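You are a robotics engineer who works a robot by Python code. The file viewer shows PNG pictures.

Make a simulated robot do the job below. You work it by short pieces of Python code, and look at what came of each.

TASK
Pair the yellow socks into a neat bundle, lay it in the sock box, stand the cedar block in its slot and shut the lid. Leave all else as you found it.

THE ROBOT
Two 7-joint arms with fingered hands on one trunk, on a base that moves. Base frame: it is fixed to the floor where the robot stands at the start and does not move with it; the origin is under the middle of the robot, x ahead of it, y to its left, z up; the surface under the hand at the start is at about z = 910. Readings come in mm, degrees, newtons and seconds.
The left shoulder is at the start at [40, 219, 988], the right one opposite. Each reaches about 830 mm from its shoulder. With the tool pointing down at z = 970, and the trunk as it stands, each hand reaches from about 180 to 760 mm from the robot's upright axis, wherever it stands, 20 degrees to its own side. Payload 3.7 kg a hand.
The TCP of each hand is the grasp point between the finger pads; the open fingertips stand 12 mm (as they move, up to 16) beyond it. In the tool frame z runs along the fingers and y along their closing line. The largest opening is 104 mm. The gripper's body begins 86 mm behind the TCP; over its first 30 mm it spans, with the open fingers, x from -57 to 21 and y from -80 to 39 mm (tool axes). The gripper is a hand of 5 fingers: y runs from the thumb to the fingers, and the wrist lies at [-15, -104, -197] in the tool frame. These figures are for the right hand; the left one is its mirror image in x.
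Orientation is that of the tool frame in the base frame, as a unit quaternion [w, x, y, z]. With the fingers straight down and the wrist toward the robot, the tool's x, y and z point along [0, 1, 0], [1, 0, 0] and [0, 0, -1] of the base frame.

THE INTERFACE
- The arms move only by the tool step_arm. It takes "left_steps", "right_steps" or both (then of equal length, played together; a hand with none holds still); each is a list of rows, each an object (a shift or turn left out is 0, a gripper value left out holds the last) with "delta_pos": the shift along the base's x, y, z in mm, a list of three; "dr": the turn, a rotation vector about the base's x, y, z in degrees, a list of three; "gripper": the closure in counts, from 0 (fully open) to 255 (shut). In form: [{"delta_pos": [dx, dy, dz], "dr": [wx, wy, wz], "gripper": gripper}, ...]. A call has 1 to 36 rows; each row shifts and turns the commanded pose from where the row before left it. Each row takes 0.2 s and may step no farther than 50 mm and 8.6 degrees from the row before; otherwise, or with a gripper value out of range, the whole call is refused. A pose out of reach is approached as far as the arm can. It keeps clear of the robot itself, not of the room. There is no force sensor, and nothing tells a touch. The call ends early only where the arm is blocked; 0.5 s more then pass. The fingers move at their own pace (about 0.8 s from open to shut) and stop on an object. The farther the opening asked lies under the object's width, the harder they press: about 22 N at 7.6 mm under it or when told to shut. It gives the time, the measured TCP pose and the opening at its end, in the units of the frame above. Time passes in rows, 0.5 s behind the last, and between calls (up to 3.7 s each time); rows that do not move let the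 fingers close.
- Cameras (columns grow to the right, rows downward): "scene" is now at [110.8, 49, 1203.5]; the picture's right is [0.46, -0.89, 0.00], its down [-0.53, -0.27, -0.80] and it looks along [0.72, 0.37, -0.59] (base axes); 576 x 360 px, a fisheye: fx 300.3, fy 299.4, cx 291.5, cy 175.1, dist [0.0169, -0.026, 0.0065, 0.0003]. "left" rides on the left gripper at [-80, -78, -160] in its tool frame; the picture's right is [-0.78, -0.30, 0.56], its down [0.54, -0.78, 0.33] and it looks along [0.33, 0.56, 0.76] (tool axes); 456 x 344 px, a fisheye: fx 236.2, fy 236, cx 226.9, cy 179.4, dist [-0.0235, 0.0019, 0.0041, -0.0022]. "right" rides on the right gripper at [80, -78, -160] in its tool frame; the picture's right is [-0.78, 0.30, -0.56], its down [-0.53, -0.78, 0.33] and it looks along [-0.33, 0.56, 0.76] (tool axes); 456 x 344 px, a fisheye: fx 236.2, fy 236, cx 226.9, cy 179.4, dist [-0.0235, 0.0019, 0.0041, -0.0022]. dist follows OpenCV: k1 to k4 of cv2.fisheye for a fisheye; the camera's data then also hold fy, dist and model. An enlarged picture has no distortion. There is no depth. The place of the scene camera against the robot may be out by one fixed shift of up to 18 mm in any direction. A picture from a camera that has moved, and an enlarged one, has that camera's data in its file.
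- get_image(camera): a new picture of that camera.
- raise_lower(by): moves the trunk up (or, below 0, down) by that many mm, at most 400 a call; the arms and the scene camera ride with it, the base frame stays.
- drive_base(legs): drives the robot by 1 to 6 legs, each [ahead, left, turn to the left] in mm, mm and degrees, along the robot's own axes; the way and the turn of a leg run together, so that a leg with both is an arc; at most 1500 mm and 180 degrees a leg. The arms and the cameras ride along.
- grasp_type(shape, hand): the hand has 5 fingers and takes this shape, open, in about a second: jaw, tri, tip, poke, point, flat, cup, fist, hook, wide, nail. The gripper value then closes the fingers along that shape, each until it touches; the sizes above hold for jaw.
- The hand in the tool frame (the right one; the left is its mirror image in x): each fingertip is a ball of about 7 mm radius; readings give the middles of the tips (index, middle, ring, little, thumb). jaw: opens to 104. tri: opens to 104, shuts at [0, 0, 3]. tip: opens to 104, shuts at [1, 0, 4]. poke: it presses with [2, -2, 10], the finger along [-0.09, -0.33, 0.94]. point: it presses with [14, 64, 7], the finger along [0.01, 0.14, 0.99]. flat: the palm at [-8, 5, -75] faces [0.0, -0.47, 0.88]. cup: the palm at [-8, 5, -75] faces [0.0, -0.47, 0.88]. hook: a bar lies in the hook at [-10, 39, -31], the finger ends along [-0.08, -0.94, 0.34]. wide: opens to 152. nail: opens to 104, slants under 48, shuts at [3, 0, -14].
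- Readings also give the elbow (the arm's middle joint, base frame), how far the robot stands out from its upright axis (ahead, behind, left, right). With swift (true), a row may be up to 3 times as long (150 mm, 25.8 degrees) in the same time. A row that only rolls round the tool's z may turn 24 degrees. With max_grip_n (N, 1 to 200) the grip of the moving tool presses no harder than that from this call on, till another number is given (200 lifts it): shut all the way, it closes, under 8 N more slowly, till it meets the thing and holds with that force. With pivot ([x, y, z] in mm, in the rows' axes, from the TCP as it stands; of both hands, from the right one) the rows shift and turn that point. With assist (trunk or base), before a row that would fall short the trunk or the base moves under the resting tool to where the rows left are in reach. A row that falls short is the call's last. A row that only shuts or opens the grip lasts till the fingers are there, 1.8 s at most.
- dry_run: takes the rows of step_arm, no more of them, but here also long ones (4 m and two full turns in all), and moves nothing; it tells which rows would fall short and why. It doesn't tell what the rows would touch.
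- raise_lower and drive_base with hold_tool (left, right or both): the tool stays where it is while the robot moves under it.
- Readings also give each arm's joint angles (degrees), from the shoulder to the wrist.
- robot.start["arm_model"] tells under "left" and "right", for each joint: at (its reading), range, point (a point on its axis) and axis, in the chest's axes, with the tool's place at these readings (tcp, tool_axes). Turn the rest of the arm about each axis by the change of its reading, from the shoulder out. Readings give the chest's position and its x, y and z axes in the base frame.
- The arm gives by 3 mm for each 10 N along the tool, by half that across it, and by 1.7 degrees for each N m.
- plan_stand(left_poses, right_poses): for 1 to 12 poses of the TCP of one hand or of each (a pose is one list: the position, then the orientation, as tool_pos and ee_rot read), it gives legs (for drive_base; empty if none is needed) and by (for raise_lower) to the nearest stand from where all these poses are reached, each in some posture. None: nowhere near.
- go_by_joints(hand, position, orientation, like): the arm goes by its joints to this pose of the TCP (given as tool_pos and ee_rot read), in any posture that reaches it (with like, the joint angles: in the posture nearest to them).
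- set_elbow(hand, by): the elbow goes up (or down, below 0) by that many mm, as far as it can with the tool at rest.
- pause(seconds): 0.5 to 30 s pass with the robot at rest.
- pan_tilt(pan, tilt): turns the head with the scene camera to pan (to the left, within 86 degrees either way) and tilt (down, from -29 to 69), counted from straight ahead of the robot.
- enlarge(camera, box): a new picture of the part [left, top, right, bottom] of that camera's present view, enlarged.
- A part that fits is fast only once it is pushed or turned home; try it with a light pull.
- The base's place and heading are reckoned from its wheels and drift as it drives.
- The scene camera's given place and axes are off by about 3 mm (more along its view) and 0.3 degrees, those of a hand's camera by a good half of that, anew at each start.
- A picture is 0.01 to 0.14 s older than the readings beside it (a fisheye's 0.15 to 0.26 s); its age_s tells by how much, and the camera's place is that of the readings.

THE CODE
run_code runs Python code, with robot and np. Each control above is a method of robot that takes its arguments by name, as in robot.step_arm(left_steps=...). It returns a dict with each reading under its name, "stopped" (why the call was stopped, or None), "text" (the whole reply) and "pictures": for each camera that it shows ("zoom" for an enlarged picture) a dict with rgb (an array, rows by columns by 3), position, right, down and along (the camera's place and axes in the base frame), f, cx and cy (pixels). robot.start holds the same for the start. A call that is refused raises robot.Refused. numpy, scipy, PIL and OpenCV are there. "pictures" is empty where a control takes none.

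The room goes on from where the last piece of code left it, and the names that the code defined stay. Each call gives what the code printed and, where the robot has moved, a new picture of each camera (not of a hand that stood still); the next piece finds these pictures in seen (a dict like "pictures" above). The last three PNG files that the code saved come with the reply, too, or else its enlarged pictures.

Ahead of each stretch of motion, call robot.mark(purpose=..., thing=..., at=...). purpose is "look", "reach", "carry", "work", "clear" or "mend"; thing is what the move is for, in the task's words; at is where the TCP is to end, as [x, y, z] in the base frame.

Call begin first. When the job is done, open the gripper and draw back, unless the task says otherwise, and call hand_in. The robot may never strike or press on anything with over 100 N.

Request:
begin()

```text
The code runs in /workdir/runs/start0.
time_s: 0.0
left_tool_pos: [326.0, 383.7, 1116.6]
left_ee_rot: [0.0, 0.707, 0.707, 0.0]
left_grip_width: 103.7
left_shape: jaw
left_fingertips: [[-6.0, 58.2, 3.4], [11.0, 58.9, 4.1], [28.0, 60.4, 0.2], [43.6, 57.0, -18.6], [0.4, -58.2, 1.9]]
left_joint angles: [8.6, 111.5, 42.9, 102.4, 111.2, -97.8, 26.5]
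left_elbow: [34.2, 507.6, 1120.3]
right_tool_pos: [423.9, 39.9, 1144.4]
right_ee_rot: [0.0, 0.707, 0.707, -0.001]
right_grip_width: 103.7
right_shape: jaw
right_fingertips: [[6.4, 57.9, 3.4], [-10.8, 59.3, 4.0], [-28.3, 59.1, -0.2], [-43.2, 57.3, -18.8], [0.2, -58.8, 1.6]]
right_joint angles: [129.7, 5.3, -71.3, 73.9, -92.7, 108.9, -111.3]
right_elbow: [279.7, -228.5, 1198.6]
trunk travel left (down, up): [-225.0, 246.0]
robot x, y, heading: [0.7, 0.7, -0.1]
stands out: [500.0, 428.0, 584.0, 299.0]
chest position: [0.7, 2.1, 988.3]
chest axes: [[1.0, 0.0, -0.0002], [0.0, 1.0, -0.002], [0.0002, 0.002, 1.0]]
head pan, tilt: [27.3, 36.4]
at 0 s; pictures: scene, right, left
```

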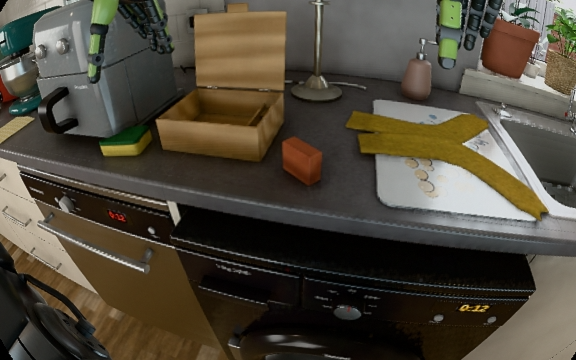

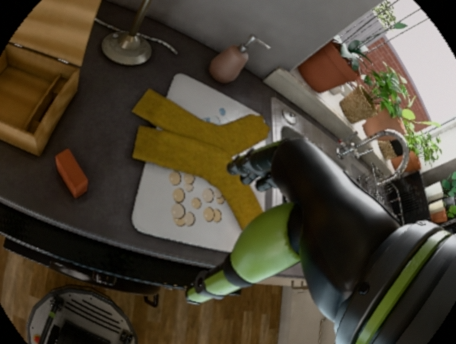

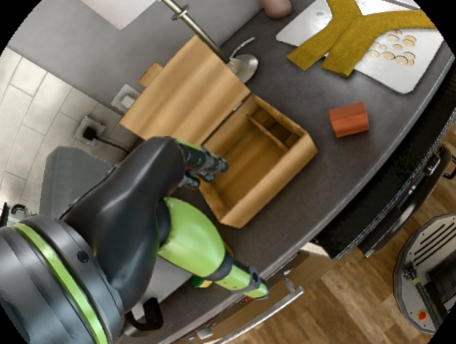

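```python
print(robot.start.keys())
for k,v in robot.start['pictures'].items():
    print(k,{a:(b if a!='rgb' else b.shape) for a,b in v.items()})
print(robot.start['arm_model'])
from PIL import Image
z1=robot.enlarge(camera='scene',box=[330,80,560,230])
z2=robot.enlarge(camera='scene',box=[140,0,340,195])
for z in (z1,z2):
    print({a:(b if a!='rgb' else b.shape) for a,b in z['pictures']['zoom'].items()})
```

```text
dict_keys(['stopped', 'text', 'time_s', 'left_tool_pos', 'left_ee_rot', 'left_grip_width', 'left_shape', 'left_fingertips', 'left_joint angles', 'left_elbow', 'right_tool_pos', 'right_ee_rot', 'right_grip_width', 'right_shape', 'right_fingertips', 'right_joint angles', 'right_elbow', 'trunk travel left (down, up)', 'robot x, y, heading', 'stands out', 'chest position', 'chest axes', 'head pan, tilt', 'pictures', 'arm_model'])
scene {'position': array([ 110.8,   49. , 1203.5]), 'right': array([ 0.458 , -0.889 ,  0.0017]), 'down': array([-0.5276, -0.2733, -0.8043]), 'along': array([ 0.7155,  0.3674, -0.5942]), 'f': 300.3, 'cx': 291.5, 'cy': 175.1, 'fy': 299.4, 'dist': array([ 0.0169, -0.026 ,  0.0065,  0.0003]), 'model': 'fisheye', 'age_s': 0.172, 'rgb': (360, 576, 3)}
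right {'position': array([ 347. ,  120.4, 1303.9]), 'right': array([ 0.2959, -0.7767,  0.556 ]), 'down': array([-0.7775, -0.534 , -0.3322]), 'along': array([ 0.555 , -0.334 , -0.7619]), 'f': 236.2, 'cx': 226.9, 'cy': 179.4, 'fy': 236.0, 'dist': array([-0.0235,  0.0019,  0.0041, -0.0022]), 'model': 'fisheye', 'age_s': 0.159, 'rgb': (344, 456, 3)}
left {'position': array([ 247.4,  304.2, 1279. ]), 'right': array([-0.2971, -0.7766, -0.5556]), 'down': array([-0.7769,  0.5349, -0.3322]), 'along': array([ 0.5551,  0.3329, -0.7623]), 'f': 236.2, 'cx': 226.9, 'cy': 179.4, 'fy': 236.0, 'dist': array([-0.0235,  0.0019,  0.0041, -0.0022]), 'model': 'fisheye', 'age_s': 0.249, 'rgb': (344, 456, 3)}
{'left': {'at': [8.6, 111.48, 42.91, 102.38, 111.23, -97.78, 26.48], 'range': [[-66.0, 170.0], [-23.0, 147.0], [-147.0, 147.0], [2.0, 144.0], [-164.0, 164.0], [-115.0, 115.0], [-172.0, 172.0]], 'point': [[39.8, 148.6, 0.9], [39.8, 217.1, 1.0], [34.6, 305.6, 35.7], [35.0, 507.1, 131.2], [95.3, 482.5, 201.5], [220.0, 394.1, 329.0], [253.1, 394.2, 285.1]], 'axis': [[0.0, -1.0, -0.002], [0.9887, -0.0003, 0.1498], [0.0548, -0.9298, -0.3639], [0.7753, 0.2693, -0.5713], [-0.6264, 0.4443, -0.6405], [-0.3566, -0.894, -0.2714], [-0.6021, -0.0022, 0.7985]], 'slides': [False, False, False, False, False, False, False], 'tcp': [324.5, 379.6, 131.7], 'tool_axes': [[0.0007, 1.0, 0.0033], [1.0, -0.0007, 0.0003], [0.0003, 0.0033, -1.0]]}, 'right': {'at': [129.67, 5.29, -71.3, 73.94, -92.71, 108.88, -111.29], 'range': [[-66.0, 170.0], [-23.0, 147.0], [-147.0, 147.0], [2.0, 144.0], [-164.0, 164.0], [-115.0, 115.0], [-172.0, 172.0]], 'point': [[39.8, -152.6, 0.3], [39.8, -221.1, 0.2], [112.7, -230.0, 60.6], [280.1, -231.9, 207.9], [303.0, -156.5, 262.3], [318.9, 18.7, 355.5], [352.0, 18.9, 311.6]], 'axis': [[0.0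, -1.0, -0.002], [0.6386, 0.0016, -0.7695], [0.7663, -0.0934, 0.6357], [-0.6276, -0.3206, 0.7094], [0.0798, 0.88, 0.4683], [-0.7439, 0.3653, -0.5597], [0.602, 0.0026, -0.7985]], 'slides': [False, False, False, False, False, False, False], 'tcp': [423.4, 34.4, 158.4], 'tool_axes': [[0.0004, 1.0, 0.0035], [1.0, -0.0004, 0.0003], [0.0003, 0.0035, -1.0]]}}
{'position': array([ 110.8,   49. , 1203.5]), 'right': array([ 0.458 , -0.889 ,  0.0017]), 'down': array([-0.5276, -0.2733, -0.8043]), 'along': array([ 0.7155,  0.3674, -0.5942]), 'f': 485.0, 'cx': -62.8, 'cy': 338.2, 'age_s': 0.172, 'rgb': (576, 576, 3)}
{'position': array([ 110.8,   49. , 1203.5]), 'right': array([ 0.458 , -0.889 ,  0.0017]), 'down': array([-0.5276, -0.2733, -0.8043]), 'along': array([ 0.7155,  0.3674, -0.5942]), 'f': 704.1, 'cx': 446.2, 'cy': 520.9, 'age_s': 0.172, 'rgb': (576, 576, 3)}
at 0 s; pictures: 002_zoom.png, 003_zoom.png
```

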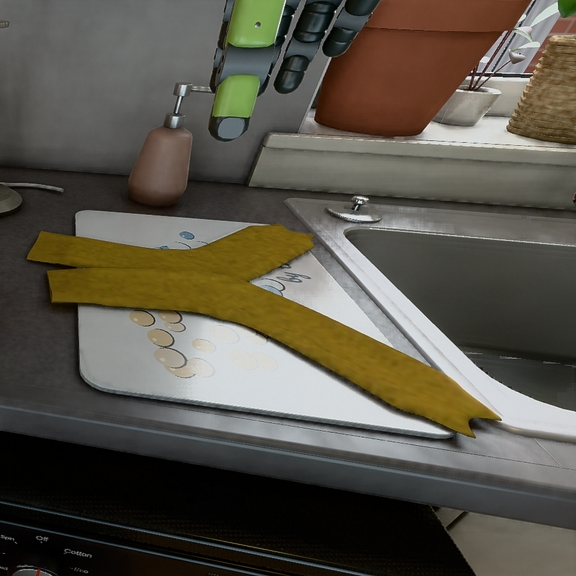

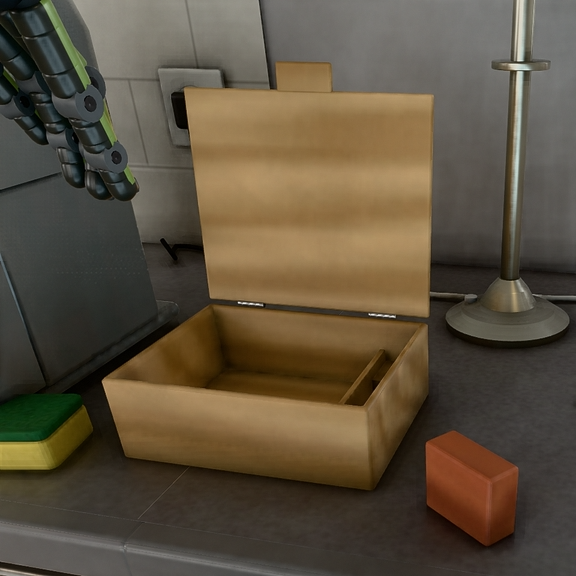

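```python
Z={}
Z['s_sock']=z1['pictures']['zoom'];Z['s_box']=z2['pictures']['zoom']
Z['l_box']=robot.enlarge(camera='left',box=[190,75,330,235])['pictures']['zoom']
Z['r_sock']=robot.enlarge(camera='right',box=[115,65,290,255])['pictures']['zoom']
Z['r_box']=robot.enlarge(camera='right',box=[0,30,130,210])['pictures']['zoom']
for k,z in Z.items():
    print(k,{a:(b if a!='rgb' else b.shape) for a,b in z.items()})
```

```text
s_sock {'position': array([ 110.8,   49. , 1203.5]), 'right': array([ 0.458 , -0.889 ,  0.0017]), 'down': array([-0.5276, -0.2733, -0.8043]), 'along': array([ 0.7155,  0.3674, -0.5942]), 'f': 485.0, 'cx': -62.8, 'cy': 338.2, 'age_s': 0.172, 'rgb': (576, 576, 3)}
s_box {'position': array([ 110.8,   49. , 1203.5]), 'right': array([ 0.458 , -0.889 ,  0.0017]), 'down': array([-0.5276, -0.2733, -0.8043]), 'along': array([ 0.7155,  0.3674, -0.5942]), 'f': 704.1, 'cx': 446.2, 'cy': 520.9, 'age_s': 0.172, 'rgb': (576, 576, 3)}
l_box {'position': array([ 247.4,  304.2, 1279. ]), 'right': array([-0.2971, -0.7766, -0.5556]), 'down': array([-0.7769,  0.5349, -0.3322]), 'along': array([ 0.5551,  0.3329, -0.7623]), 'f': 588.7, 'cx': 128.0, 'cy': 303.6, 'age_s': 0.249, 'rgb': (456, 456, 3)}
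r_sock {'position': array([ 347. ,  120.4, 1303.9]), 'right': array([ 0.2959, -0.7767,  0.556 ]), 'down': array([-0.7775, -0.534 , -0.3322]), 'along': array([ 0.555 , -0.334 , -0.7619]), 'f': 480.9, 'cx': 292.6, 'cy': 280.7, 'age_s': 0.159, 'rgb': (456, 456, 3)}
r_box {'position': array([ 347. ,  120.4, 1303.9]), 'right': array([ 0.2959, -0.7767,  0.556 ]), 'down': array([-0.7775, -0.534 , -0.3322]), 'along': array([ 0.555 , -0.334 , -0.7619]), 'f': 194.2, 'cx': 416.3, 'cy': 416.3, 'age_s': 0.159, 'rgb': (456, 456, 3)}
at 0 s; pictures: 004_zoom.png, 005_zoom.png, 006_zoom.png
```

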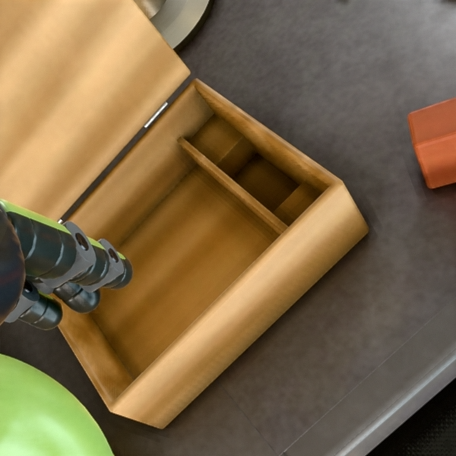

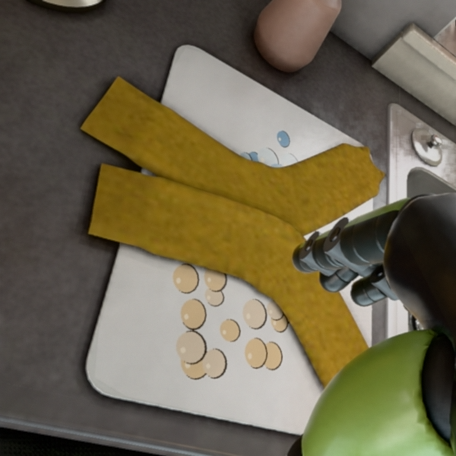

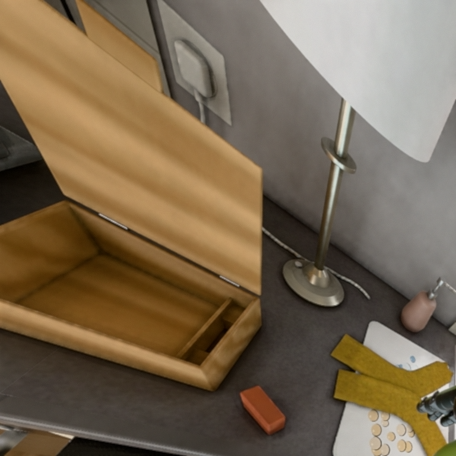

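```python
import cv2
from PIL import Image, ImageDraw
from scipy.spatial.transform import Rotation as Rot
def proj(c,P):
    P=np.asarray(P,float); d=P-np.array(c['position'])
    x=d@np.array(c['right']);y=d@np.array(c['down']);z=d@np.array(c['along'])
    if c.get('model')=='fisheye':
        r=np.hypot(x,y)+1e-9; th=np.arctan2(r,z); k=c['dist']
        td=th*(1+k[0]*th**2+k[1]*th**4+k[2]*th**6+k[3]*th**8)
        return np.stack([c['cx']+c['f']*td*x/r,c['cy']+c['fy']*td*y/r],-1)
    z=np.where(z>1e-6,z,1e-6)
    return np.stack([c['cx']+c['f']*x/z,c['cy']+c.get('fy',c['f'])*y/z],-1)
def ray(c,u,v):
    a=(u-c['cx'])/c['f'];b=(v-c['cy'])/c.get('fy',c['f'])
    if c.get('model')=='fisheye':
        td=np.hypot(a,b);k=c['dist'];th=td
        for _ in range(30):
            th=td/(1+k[0]*th**2+k[1]*th**4+k[2]*th**6+k[3]*th**8)
        s=np.sin(th)/max(td,1e-9);d=np.array([a*s,b*s,np.cos(th)])
    else: d=np.array([a,b,1.])
    D=d[0]*np.array(c['right'])+d[1]*np.array(c['down'])+d[2]*np.array(c['along'])
    return np.array(c['position'],float),D/np.linalg.norm(D)
def onz(c,u,v,z):
    o,d=ray(c,u,v);return o+d*(z-o[2])/d[2]
def tri(*obs):
    A=np.zeros((3,3));b=np.zeros(3);R=[]
    for c,u,v in obs:
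        o,d=ray(c,u,v);M=np.eye(3)-np.outer(d,d);A+=M;b+=M@o;R.append((o,M))
    p=np.linalg.solve(A,b)
    return p.round(1),[round(float(np.linalg.norm(M@(p-o))),1) for o,M in R]
def ortho(c,z,xr,yr,s=2,grid=50,name=None):
    # image: up=+x, right=-y
    xs=np.arange(xr[1],xr[0],-1/s);ys=np.arange(yr[1],yr[0],-1/s)
    X,Y=np.meshgrid(xs,ys,indexing='ij')
    uv=proj(c,np.stack([X,Y,np.full_like(X,z)],-1)).astype(np.float32)
    im=cv2.remap(np.ascontiguousarray(c['rgb']),uv[...,0],uv[...,1],cv2.INTER_CUBIC)
    if grid:
        im=im.copy();ov=im.copy()
        for x in range(int(np.ceil(xr[0]/grid))*grid,int(xr[1])+1,grid):
            r=int(round((xr[1]-x)*s));cv2.line(ov,(0,r),(im.shape[1],r),(0,255,255),1)
        for y in range(int(np.ceil(yr[0]/grid))*grid,int(yr[1])+1,grid):
            q=int(round((yr[1]-y)*s));cv2.line(ov,(q,0),(q,im.shape[0]),(0,255,255),1)
        im=cv2.addWeighted(im,0.72,ov,0.28,0)
        for x in range(int(np.ceil(xr[0]/grid))*grid,int(xr[1])+1,grid):
            r=int(round((xr[1]-x)*s));cv2.putText(im,str(x),(2,r-2),0,0.4,(0,255,255),1)
        for y in range(int(np.ceil(yr[0]/grid))*grid,int(yr[1])+1,grid):
            q=int(round((yr[1]-y)*s));cv2.putText(im,str(y),(q+2,12),0,0.4,(0,255,255),1)
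    if name: Image.fromarray(im).save(name)
    return im
S0=robot.start['pictures']
ortho(Z['s_sock'],915,(250,680),(-200,250),2,name='a.png')
ortho(Z['r_sock'],915,(250,680),(-200,250),2,name='b.png')
ortho(S0['scene'],910,(200,750),(-300,700),1,name='c.png')
```

```text
at 0 s; pictures: a.png, b.png, c.png
```

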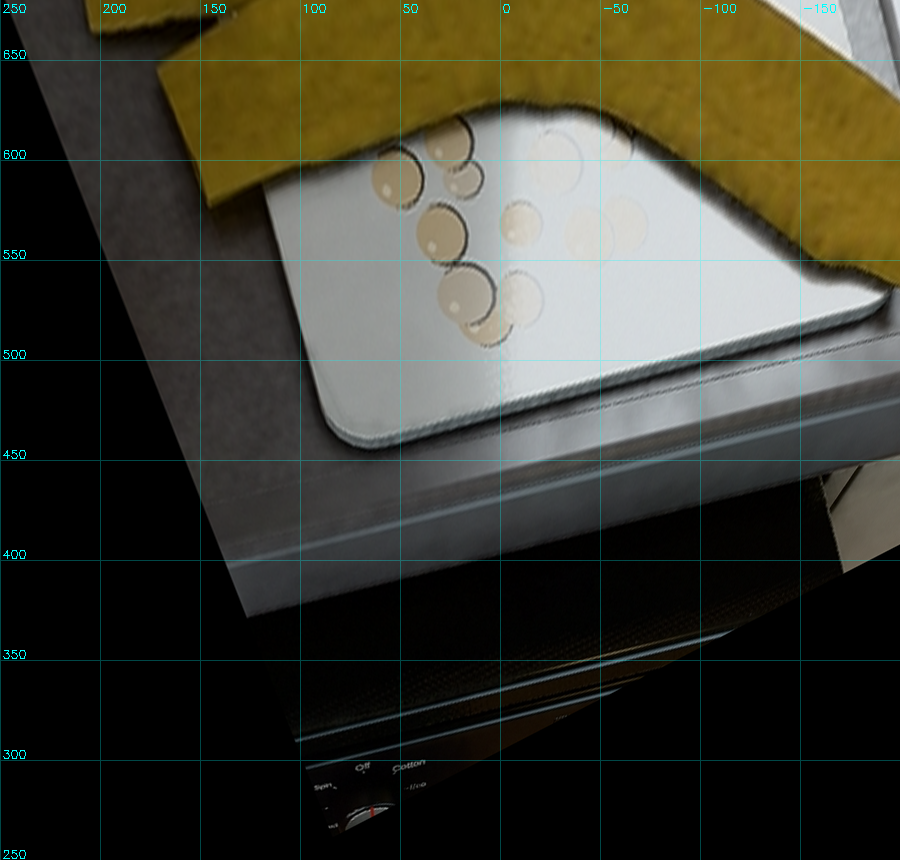

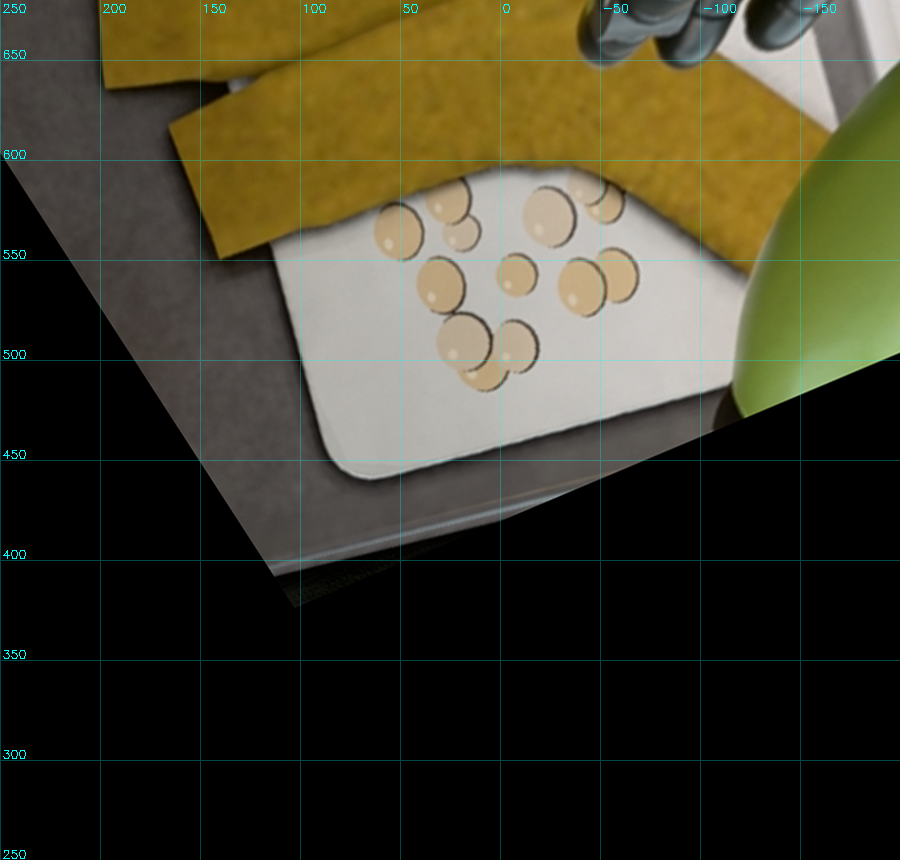

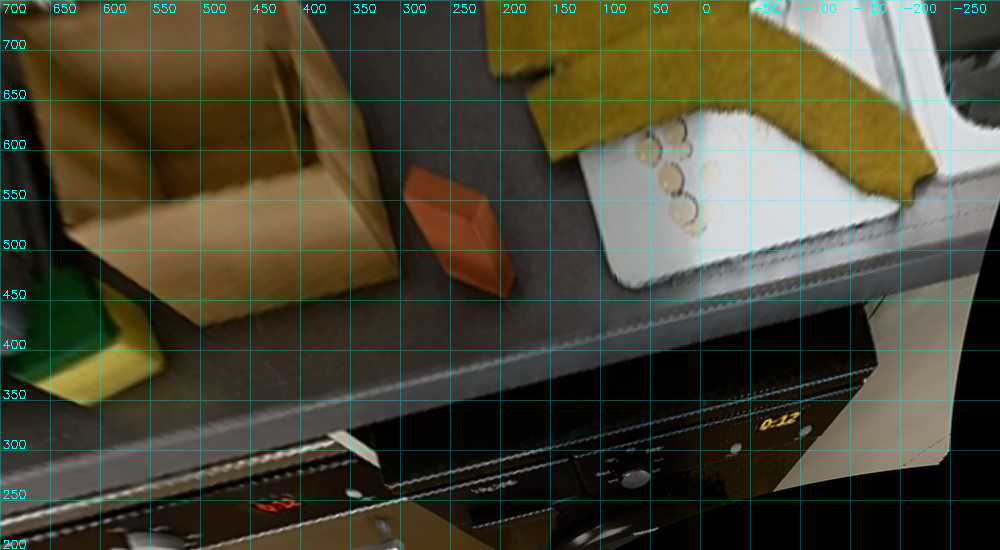

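```python
Z['l_sock']=robot.enlarge(camera='left',box=[270,0,450,110])['pictures']['zoom']
Z['l_blk']=robot.enlarge(camera='left',box=[290,80,390,180])['pictures']['zoom']
Z['r_blk']=robot.enlarge(camera='right',box=[15,115,115,215])['pictures']['zoom']
```

```text
at 0 s; pictures: 007_zoom.png, 008_zoom.png, 009_zoom.png
```

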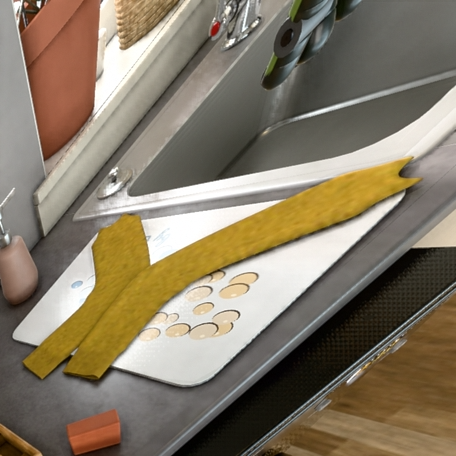

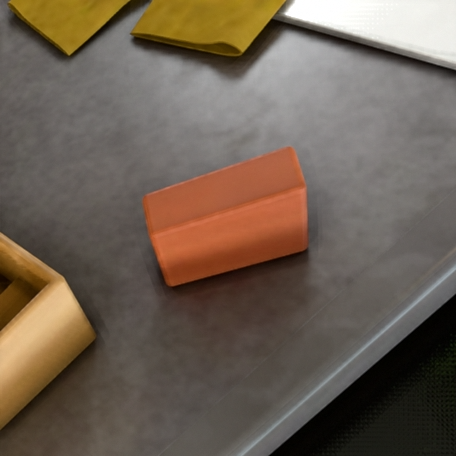

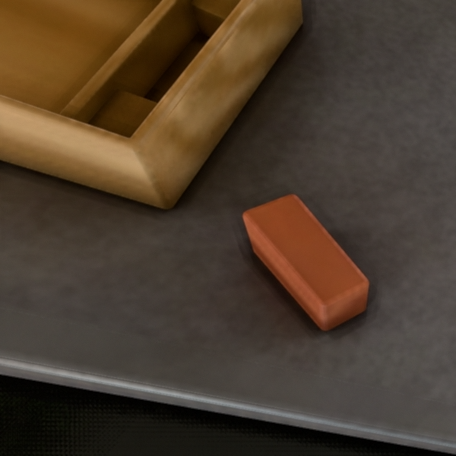

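```python
def big(c,name,box=None,k=2):
    im=Image.fromarray(c['rgb'])
    if box is None: box=(0,0,im.width,im.height)
    im=im.crop(box).resize((int((box[2]-box[0])*k),int((box[3]-box[1])*k)),Image.BICUBIC)
    d=ImageDraw.Draw(im)
    st=20 if k>=3 else 50
    for u in range((box[0]//st+1)*st,box[2],st):
        x=(u-box[0]+.5)*k;d.line([(x,0),(x,8)],fill=(0,255,255));d.text((x+2,6),str(u),fill=(0,255,255))
    for v in range((box[1]//st+1)*st,box[3],st):
        y=(v-box[1]+.5)*k;d.line([(0,y),(8,y)],fill=(0,255,255));d.text((9,y-5),str(v),fill=(0,255,255))
    im.save(name)
L=Z['l_blk'];R=Z['r_blk'];SB=Z['s_box']
# block top corners
for n,l,r,s in [('far-left',(150,234),(243,213),(426,442)),('far-right',(144,196),(296,194),(454,430)),('near-right',(294,146),(369,281),(519,466)),('near-left',(306,186),(325,305),(492,481))]:
    print(n,tri((L,*l),(R,*r)), tri((L,*l),(R,*r),(SB,*s)))
print('near-left bottom',tri((L,308,251),(R,325,331)))
print('box fr top',tri((L,63,277),(R,133,141)),'bottom',tri((L,96,338),(R,170,209)))
RS=Z['r_sock']
print('cuff A',tri((L,70,55),(RS,81,128)),'cuff B far',tri((L,132,34),(RS,102,164)),'cuff B near',tri((L,241,55),(RS,89,234)))
LS=Z['l_sock']
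print('bubble',tri((LS,178,330),(RS,193,313)),tri((LS,203,308),(RS,230,330)))
```

```text
far-left (array([453.3, 241.3, 964.8]), [0.6, 0.6]) (array([450.5, 240.1, 974.4]), [3.9, 2.4, 3.6])
far-right (array([475.9, 232. , 962.2]), [0.1, 0.1]) (array([471.7, 230.8, 974.2]), [4.9, 2.6, 4.3])
near-right (array([451.9, 176.6, 964. ]), [0.8, 0.8]) (array([449. , 176.6, 974.8]), [5.3, 1.3, 4.6])
near-left (array([430.6, 185.2, 964.5]), [0.1, 0.1]) (array([428.8, 184.9, 973.9]), [4.4, 1.5, 4.1])
near-left bottom (array([430. , 185.8, 912.9]), [0.3, 0.3])
box fr top (array([451.7, 284.7, 981.2]), [1.5, 1.5]) bottom (array([452.1, 284.7, 911.6]), [0.2, 0.2])
cuff A (array([636.6, 196.7, 914.4]), [0.6, 0.6]) cuff B far (array([617.5, 164.9, 913.9]), [0.4, 0.4]) cuff B near (array([550.5, 139.3, 915.8]), [0.3, 0.3])
bubble (array([535.1,  30.8, 919.5]), [0.6, 0.6]) (array([540.7,  -6.9, 919.4]), [0.2, 0.2])
at 0 s; pictures: none, as the robot has not moved
```

```python
from scipy.optimize import least_squares
SS=Z['s_sock']
cor=[(SB,[453.3,241.3,964],(426,442)),(SB,[475.9,232,963],(454,430)),(SB,[451.9,176.6,964],(519,466)),(SB,[430.6,185.2,964],(492,481)),(SB,[430,185.8,912],(489,547)),
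(SB,[451.7,284.7,981.2],(366,408)),(SB,[452.1,284.7,911.6],(373,491)),(SS,[636.6,196.7,914.4],(26,259)),(SS,[617.5,164.9,913.9],(48,271)),(SS,[550.5,139.3,915.8],(52,301)),(SS,[535.1,30.8,919.5],(161,338)),(SS,[540.7,-6.9,919.4],(203,345))]
def shifted(c,s):
    c=dict(c);c['position']=np.array(c['position'])+s;return c
def res(s): return np.concatenate([proj(shifted(c,s),P)-uv for c,P,uv in cor])
r=least_squares(res,np.zeros(3));print(r.x,res(r.x).round(1))
SH=r.x
big(Z['l_box'],'a.png',(130,50,380,300),4)
big(Z['r_blk'],'b.png',(0,0,320,230),3)
Z['l_slot']=robot.enlarge(camera='left',box=[240,90,320,170])['pictures']['zoom']
big(Z['l_slot'],'c.png',None,2)
```

```text
[ -3.92107889   0.09379392 -11.01856219] [ 0.7 -1.   1.3  0.4 -0.2  0.6 -0.5 -1.  -2.   1.8  0.6 -4.3  0.3  0.9
  1.1  1.3 -0.5  2.1  0.6  3.1 -1.3 -1.2  0.3 -0.3]
at 0 s; pictures: a.png, b.png, c.png
```

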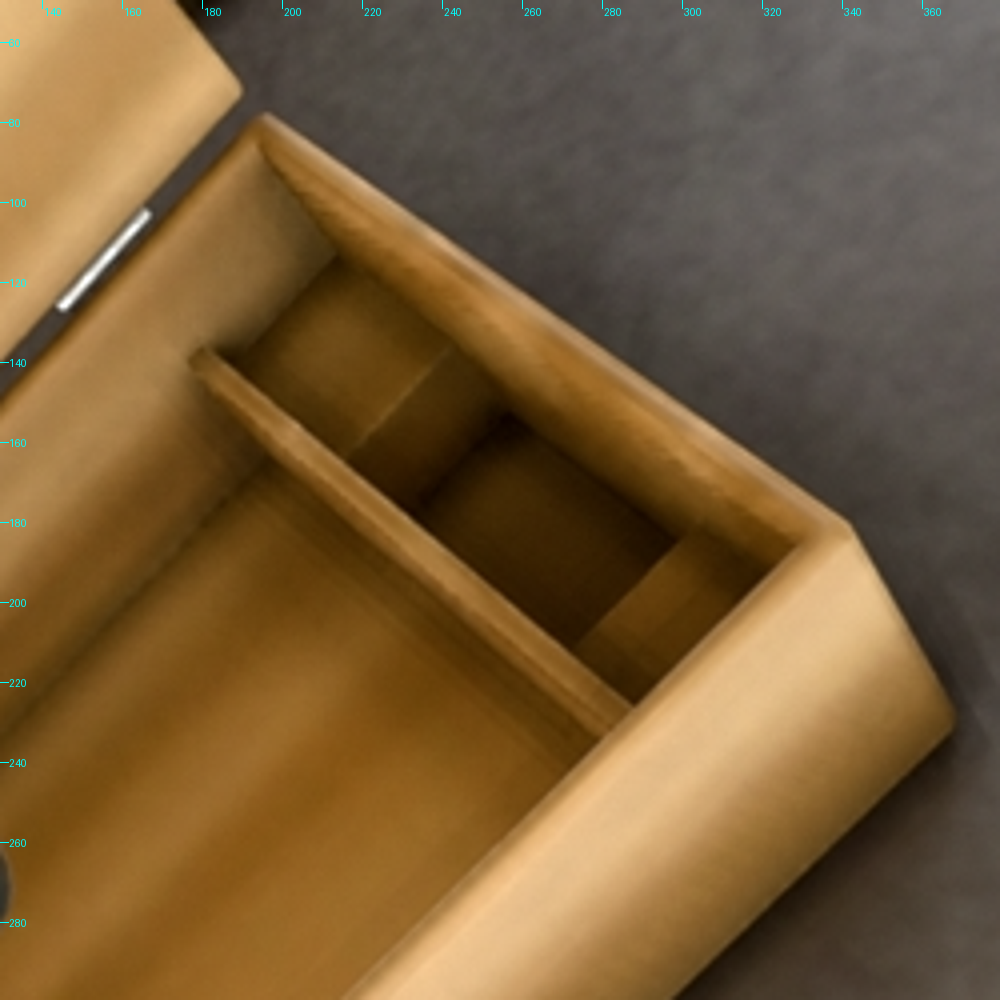

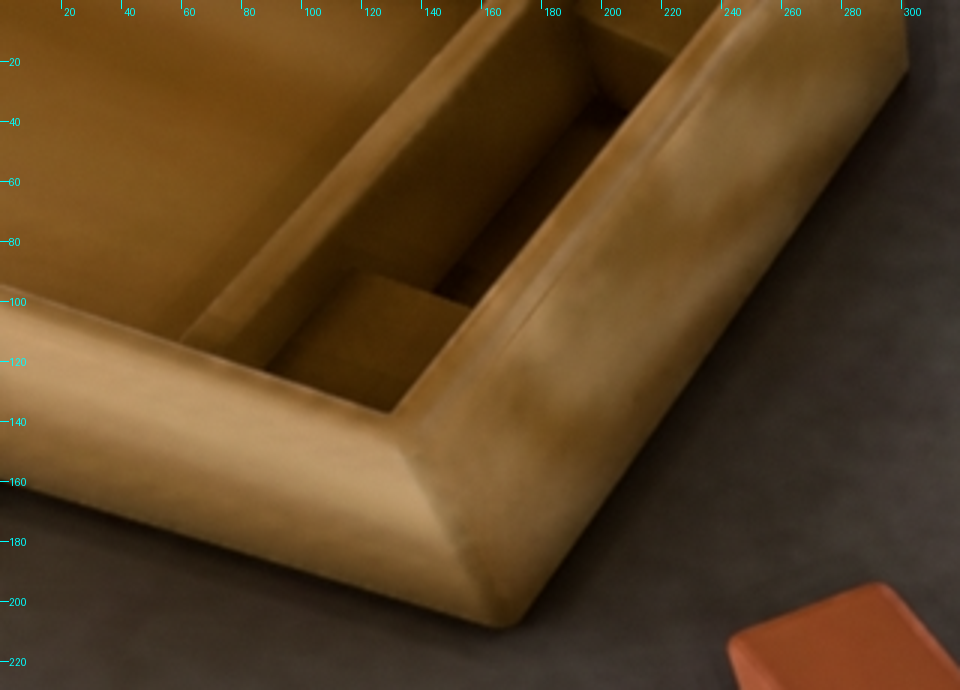

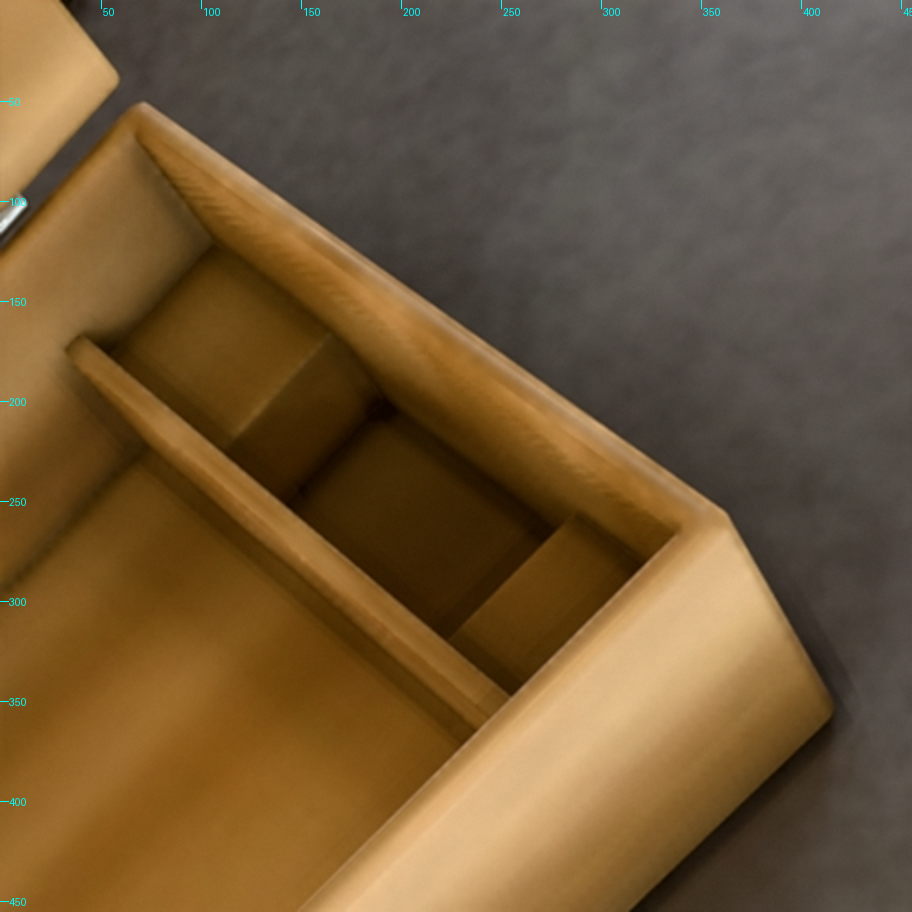

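```python
def sc(c): return shifted(c,SH)
SBc=sc(SB);LB=Z['l_box'];LT=Z['l_slot'];RB=Z['r_box']
print('FR top',tri((LT,362,256),(SBc,366,408),(R,133,144)))
print('BR top',tri((LT,70,50),(SBc,428,324),(RB,262,297)))
print('FL top',tri((LB,109,409),(SBc,102,381)))
print('FL bot',tri((LB,162,429),(SBc,125,458)))
print('BL top',tri((RB,67,201),(SBc,209,305)))
print('BR bot',tri((R,302,21),(SBc,429,394)))
print('divider back top',tri((LT,37,170),(SBc,383,351),(RB,229,299)))
print('lid R low',tri((LT,59,39),(SBc,429,317),(RB,261,295)))
print('lid R top',tri((SBc,434,94),(RB,262,168),(S0['left'],196,36)))
print('lid L top',tri((SBc,185,87),(S0['left'],121,123)))
print('tab',tri((SBc,331,63),(S0['left'],154,64)),tri((SBc,277,62),(S0['left'],139,82)))
for n,uv in [('stop back corner wall',(165,167)),('stop back at wall back',(107,122)),('stop front corner wall',(286,256)),('stop front at div',(223,318)),('stop back at div',(114,222))]:
    print(n,[onz(LT,*uv,z).round(1) for z in (935,940,945,950)])
print('floor corner',onz(LT,192,203,917))
print('R stop front', [onz(R,115,89,z).round(1) for z in (935,940,945,950)])
print('R stop back', [onz(R,191,5,z).round(1) for z in (935,940,945,950)])
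ortho(sc(SS),920,(430,850),(-280,240),2,name='a.png')
ortho(RS,920,(430,850),(-280,240),2,name='b.png')
ortho(LS,920,(430,850),(-280,240),2,name='c.png')
```

```text
FR top (array([451.8, 284.9, 978.8]), [1.0, 0.9, 1.2])
BR top (array([606.7, 321.5, 975.2]), [2.1, 1.6, 2.2])
FL top (array([406.7, 476.5, 975.1]), [1.8, 1.8])
FL bot (array([403.9, 474.8, 913. ]), [1.2, 1.2])
BL top (array([554.8, 512. , 976.2]), [1.8, 1.8])
BR bot (array([603.1, 321.3, 913.6]), [0.1, 0.1])
divider back top (array([584. , 355.4, 954.5]), [1.5, 0.9, 1.4])
lid R low (array([606.1, 321.5, 981.3]), [0.9, 0.8, 0.8])
lid R top (array([ 627.2,  327.4, 1136.4]), [2.1, 1.3, 3.2])
lid L top (array([ 564.6,  505. , 1139.8]), [0.7, 0.7])
tab (array([ 611.7,  405.4, 1153.9]), [2.4, 2.4]) (array([ 594. ,  439.8, 1155.4]), [1.3, 1.3])
stop back corner wall [array([565.4, 317. , 935. ]), array([560.7, 316.8, 940. ]), array([556.1, 316.6, 945. ]), array([551.5, 316.4, 950. ])]
stop back at wall back [array([603.4, 326. , 935. ]), array([598.2, 325.7, 940. ]), array([593. , 325.4, 945. ]), array([587.9, 325. , 950. ])]
stop front corner wall [array([499.1, 300. , 935. ]), array([495.5, 300. , 940. ]), array([491.8, 300.1, 945. ]), array([488.2, 300.1, 950. ])]
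stop front at div [array([492.6, 328.2, 935. ]), array([489. , 327.9, 940. ]), array([485.5, 327.6, 945. ]), array([481.9, 327.2, 950. ])]
stop back at div [array([558.4, 343.4, 935. ]), array([553.9, 342.8, 940. ]), array([549.4, 342.2, 945. ]), array([544.8, 341.7, 950. ])]
floor corner [558.55661235 316.59225628 917.        ]
R stop front [array([488. , 333.5, 935. ]), array([486.1, 330.6, 940. ]), array([484.2, 327.7, 945. ]), array([482.3, 324.8, 950. ])]
R stop back [array([555.3, 348.9, 935. ]), array([552.5, 345.8, 940. ]), array([549.7, 342.7, 945. ]), array([546.9, 339.6, 950. ])]
at 0 s; pictures: a.png, b.png, c.png
```

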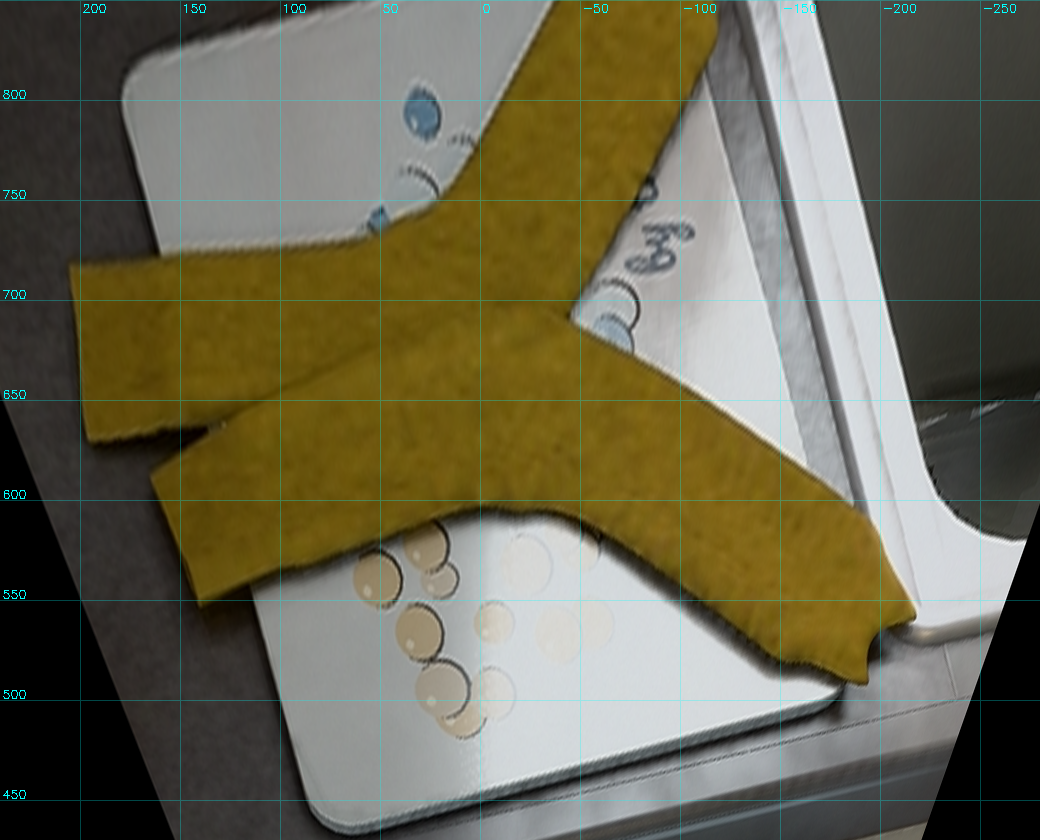

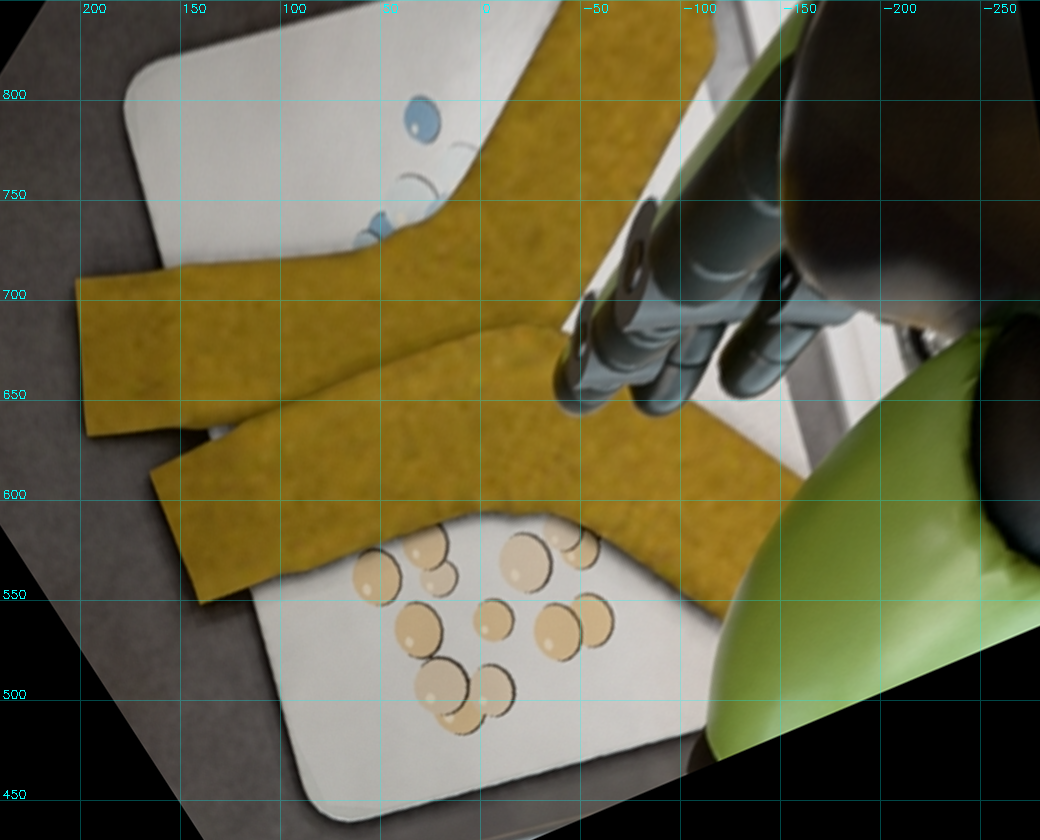

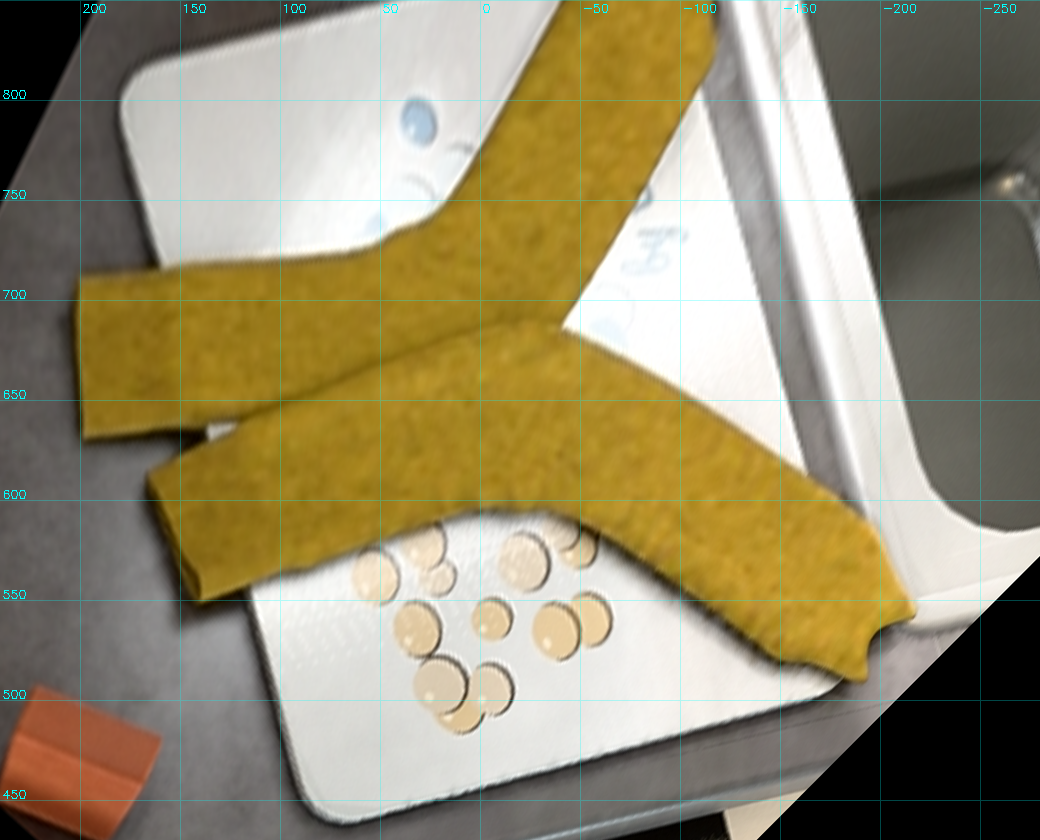

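```python
big(S0['right'],'a.png',None,2)
big(S0['left'],'b.png',None,2)
ortho(S0['right'],920,(430,1100),(-350,450),1.25,name='c.png')
```

```text
at 0 s; pictures: a.png, b.png, c.png
```

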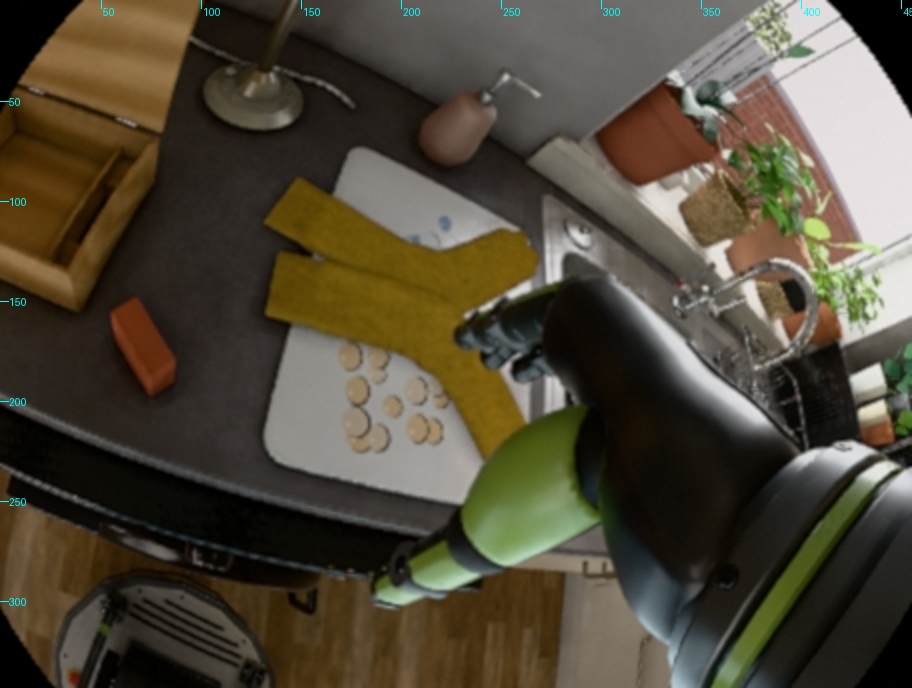

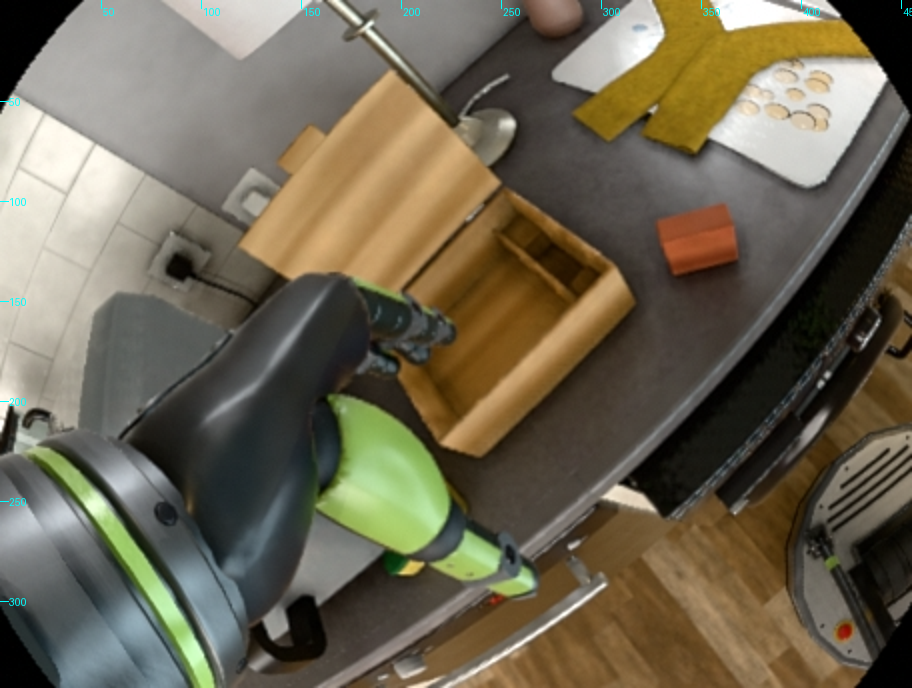

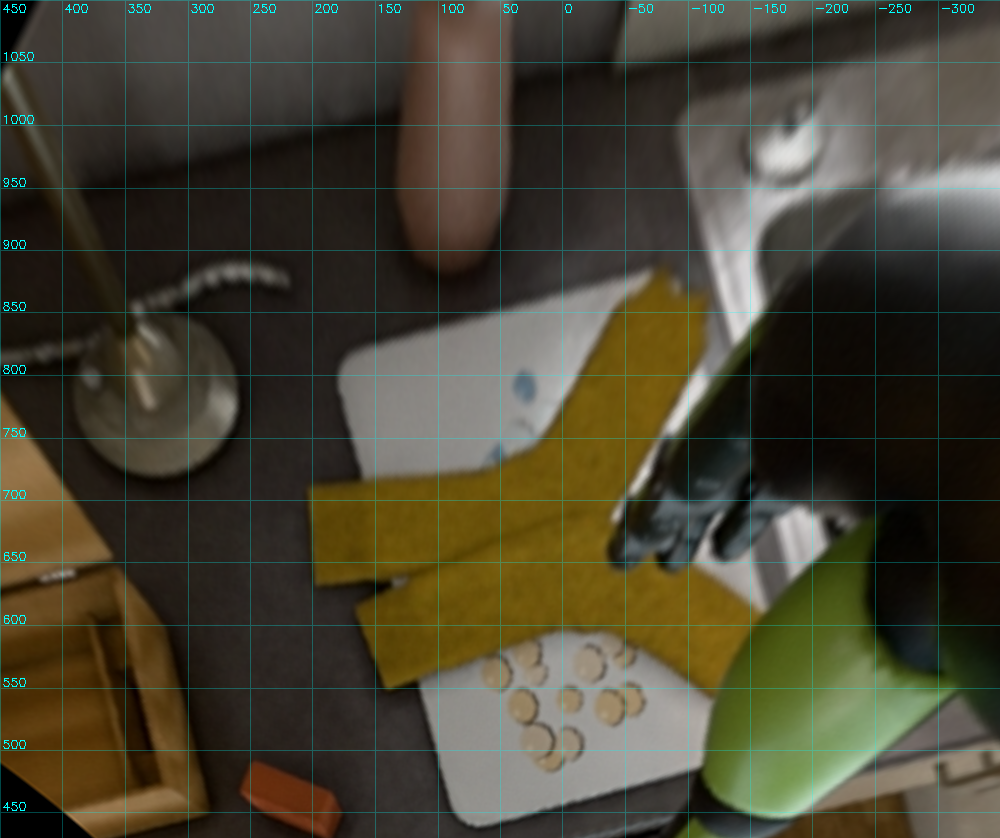

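```python
Lc=S0['left'];Rc=S0['right'];Sc=sc(S0['scene'])
print('shade corner',tri((Lc,120,29),(RB,425,161)))
print('pole ring',tri((Lc,180,12),(RB,340,155),(SBc,521,65)))
for z in (150,250,300):
    print(z,[onz(Rc,*uv,z).round(0)[:2] for uv in [(27,330),(38,297),(60,287),(85,286),(110,300),(135,335)]])
    print(z,[onz(Lc,*uv,z).round(0)[:2] for uv in [(394,290),(400,250),(416,225),(440,214)]])
print('washer top front',[onz(Sc,*uv,z).round(0) for uv in [(171,236),(533,285)] for z in (820,850)])
print('washer corner',tri((Sc,171,236),(Lc,334,259)))
print('dw handle end',tri((Sc,147,269),(Lc,301,290)))
Z['r_lamp']=robot.enlarge(camera='right',box=[60,0,200,70])['pictures']['zoom']
Z['r_base']=robot.enlarge(camera='right',box=[10,230,190,343])['pictures']['zoom']
Z['l_base']=robot.enlarge(camera='left',box=[300,130,455,340])['pictures']['zoom']
```

```text
shade corner (array([-591. ,    7.5, 1428.5]), [95.2, 95.2])
pole ring (array([ 784.3,  324.4, 1146.6]), [1.3, 0.8, 1.1])
150 [array([-106.,  255.]), array([ 80., 260.]), array([183., 184.]), array([250.,  80.]), array([246., -53.]), array([ 129., -228.])]
150 [array([ 73., 246.]), array([221., 144.]), array([274.,  20.]), array([ 243., -113.])]
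250 [array([-67., 243.]), array([103., 248.]), array([197., 178.]), array([259.,  83.]), array([255., -38.]), array([ 148., -197.])]
250 [array([ 89., 252.]), array([223., 158.]), array([272.,  46.]), array([244., -76.])]
300 [array([-47., 237.]), array([114., 242.]), array([204., 176.]), array([263.,  85.]), array([259., -30.]), array([ 158., -182.])]
300 [array([ 96., 254.]), array([224., 165.]), array([270.,  58.]), array([244., -58.])]
washer top front [array([302., 383., 820.]), array([287., 356., 850.]), array([ 463., -233.,  820.]), array([ 435., -210.,  850.])]
washer corner (array([285.9, 354.6, 851.3]), [0.1, 0.1])
dw handle end (array([267.9, 480.8, 688.5]), [1.1, 1.1])
at 0 s; pictures: 011_zoom.png, 012_zoom.png, 013_zoom.png
```

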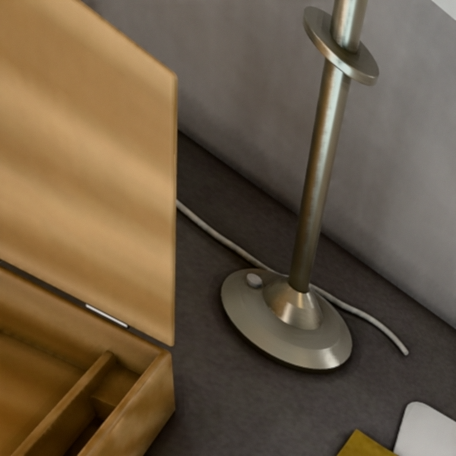

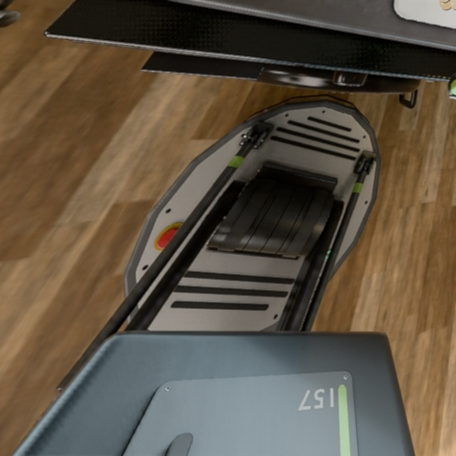

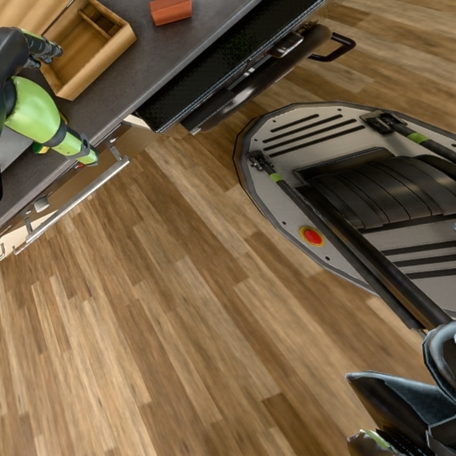

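```python
Z['l_lamp']=robot.enlarge(camera='left',box=[40,0,240,60])['pictures']['zoom']
Z['r_lamp2']=robot.enlarge(camera='right',box=[40,0,340,40])['pictures']['zoom']
Z['s_toe']=robot.enlarge(camera='scene',box=[480,155,560,235])['pictures']['zoom']
Rb=Z['r_base'];Lb=Z['l_base']
print('door handle',tri((Rb,412,107),(Lb,355,44)))
print('door left',tri((Rb,141,70),(Lb,193,134)))
print('knob',tri((Rb,350,83),(Lb,290,47)))
```

```text
door handle (array([ 321.7, -149.1,  512.9]), [0.9, 0.9])
door left (array([265.3, 301.3, 770.9]), [3.8, 3.8])
knob (array([333.5,  67.1, 778.7]), [0.8, 0.8])
at 0 s; pictures: 014_zoom.png, 015_zoom.png, 016_zoom.png
```

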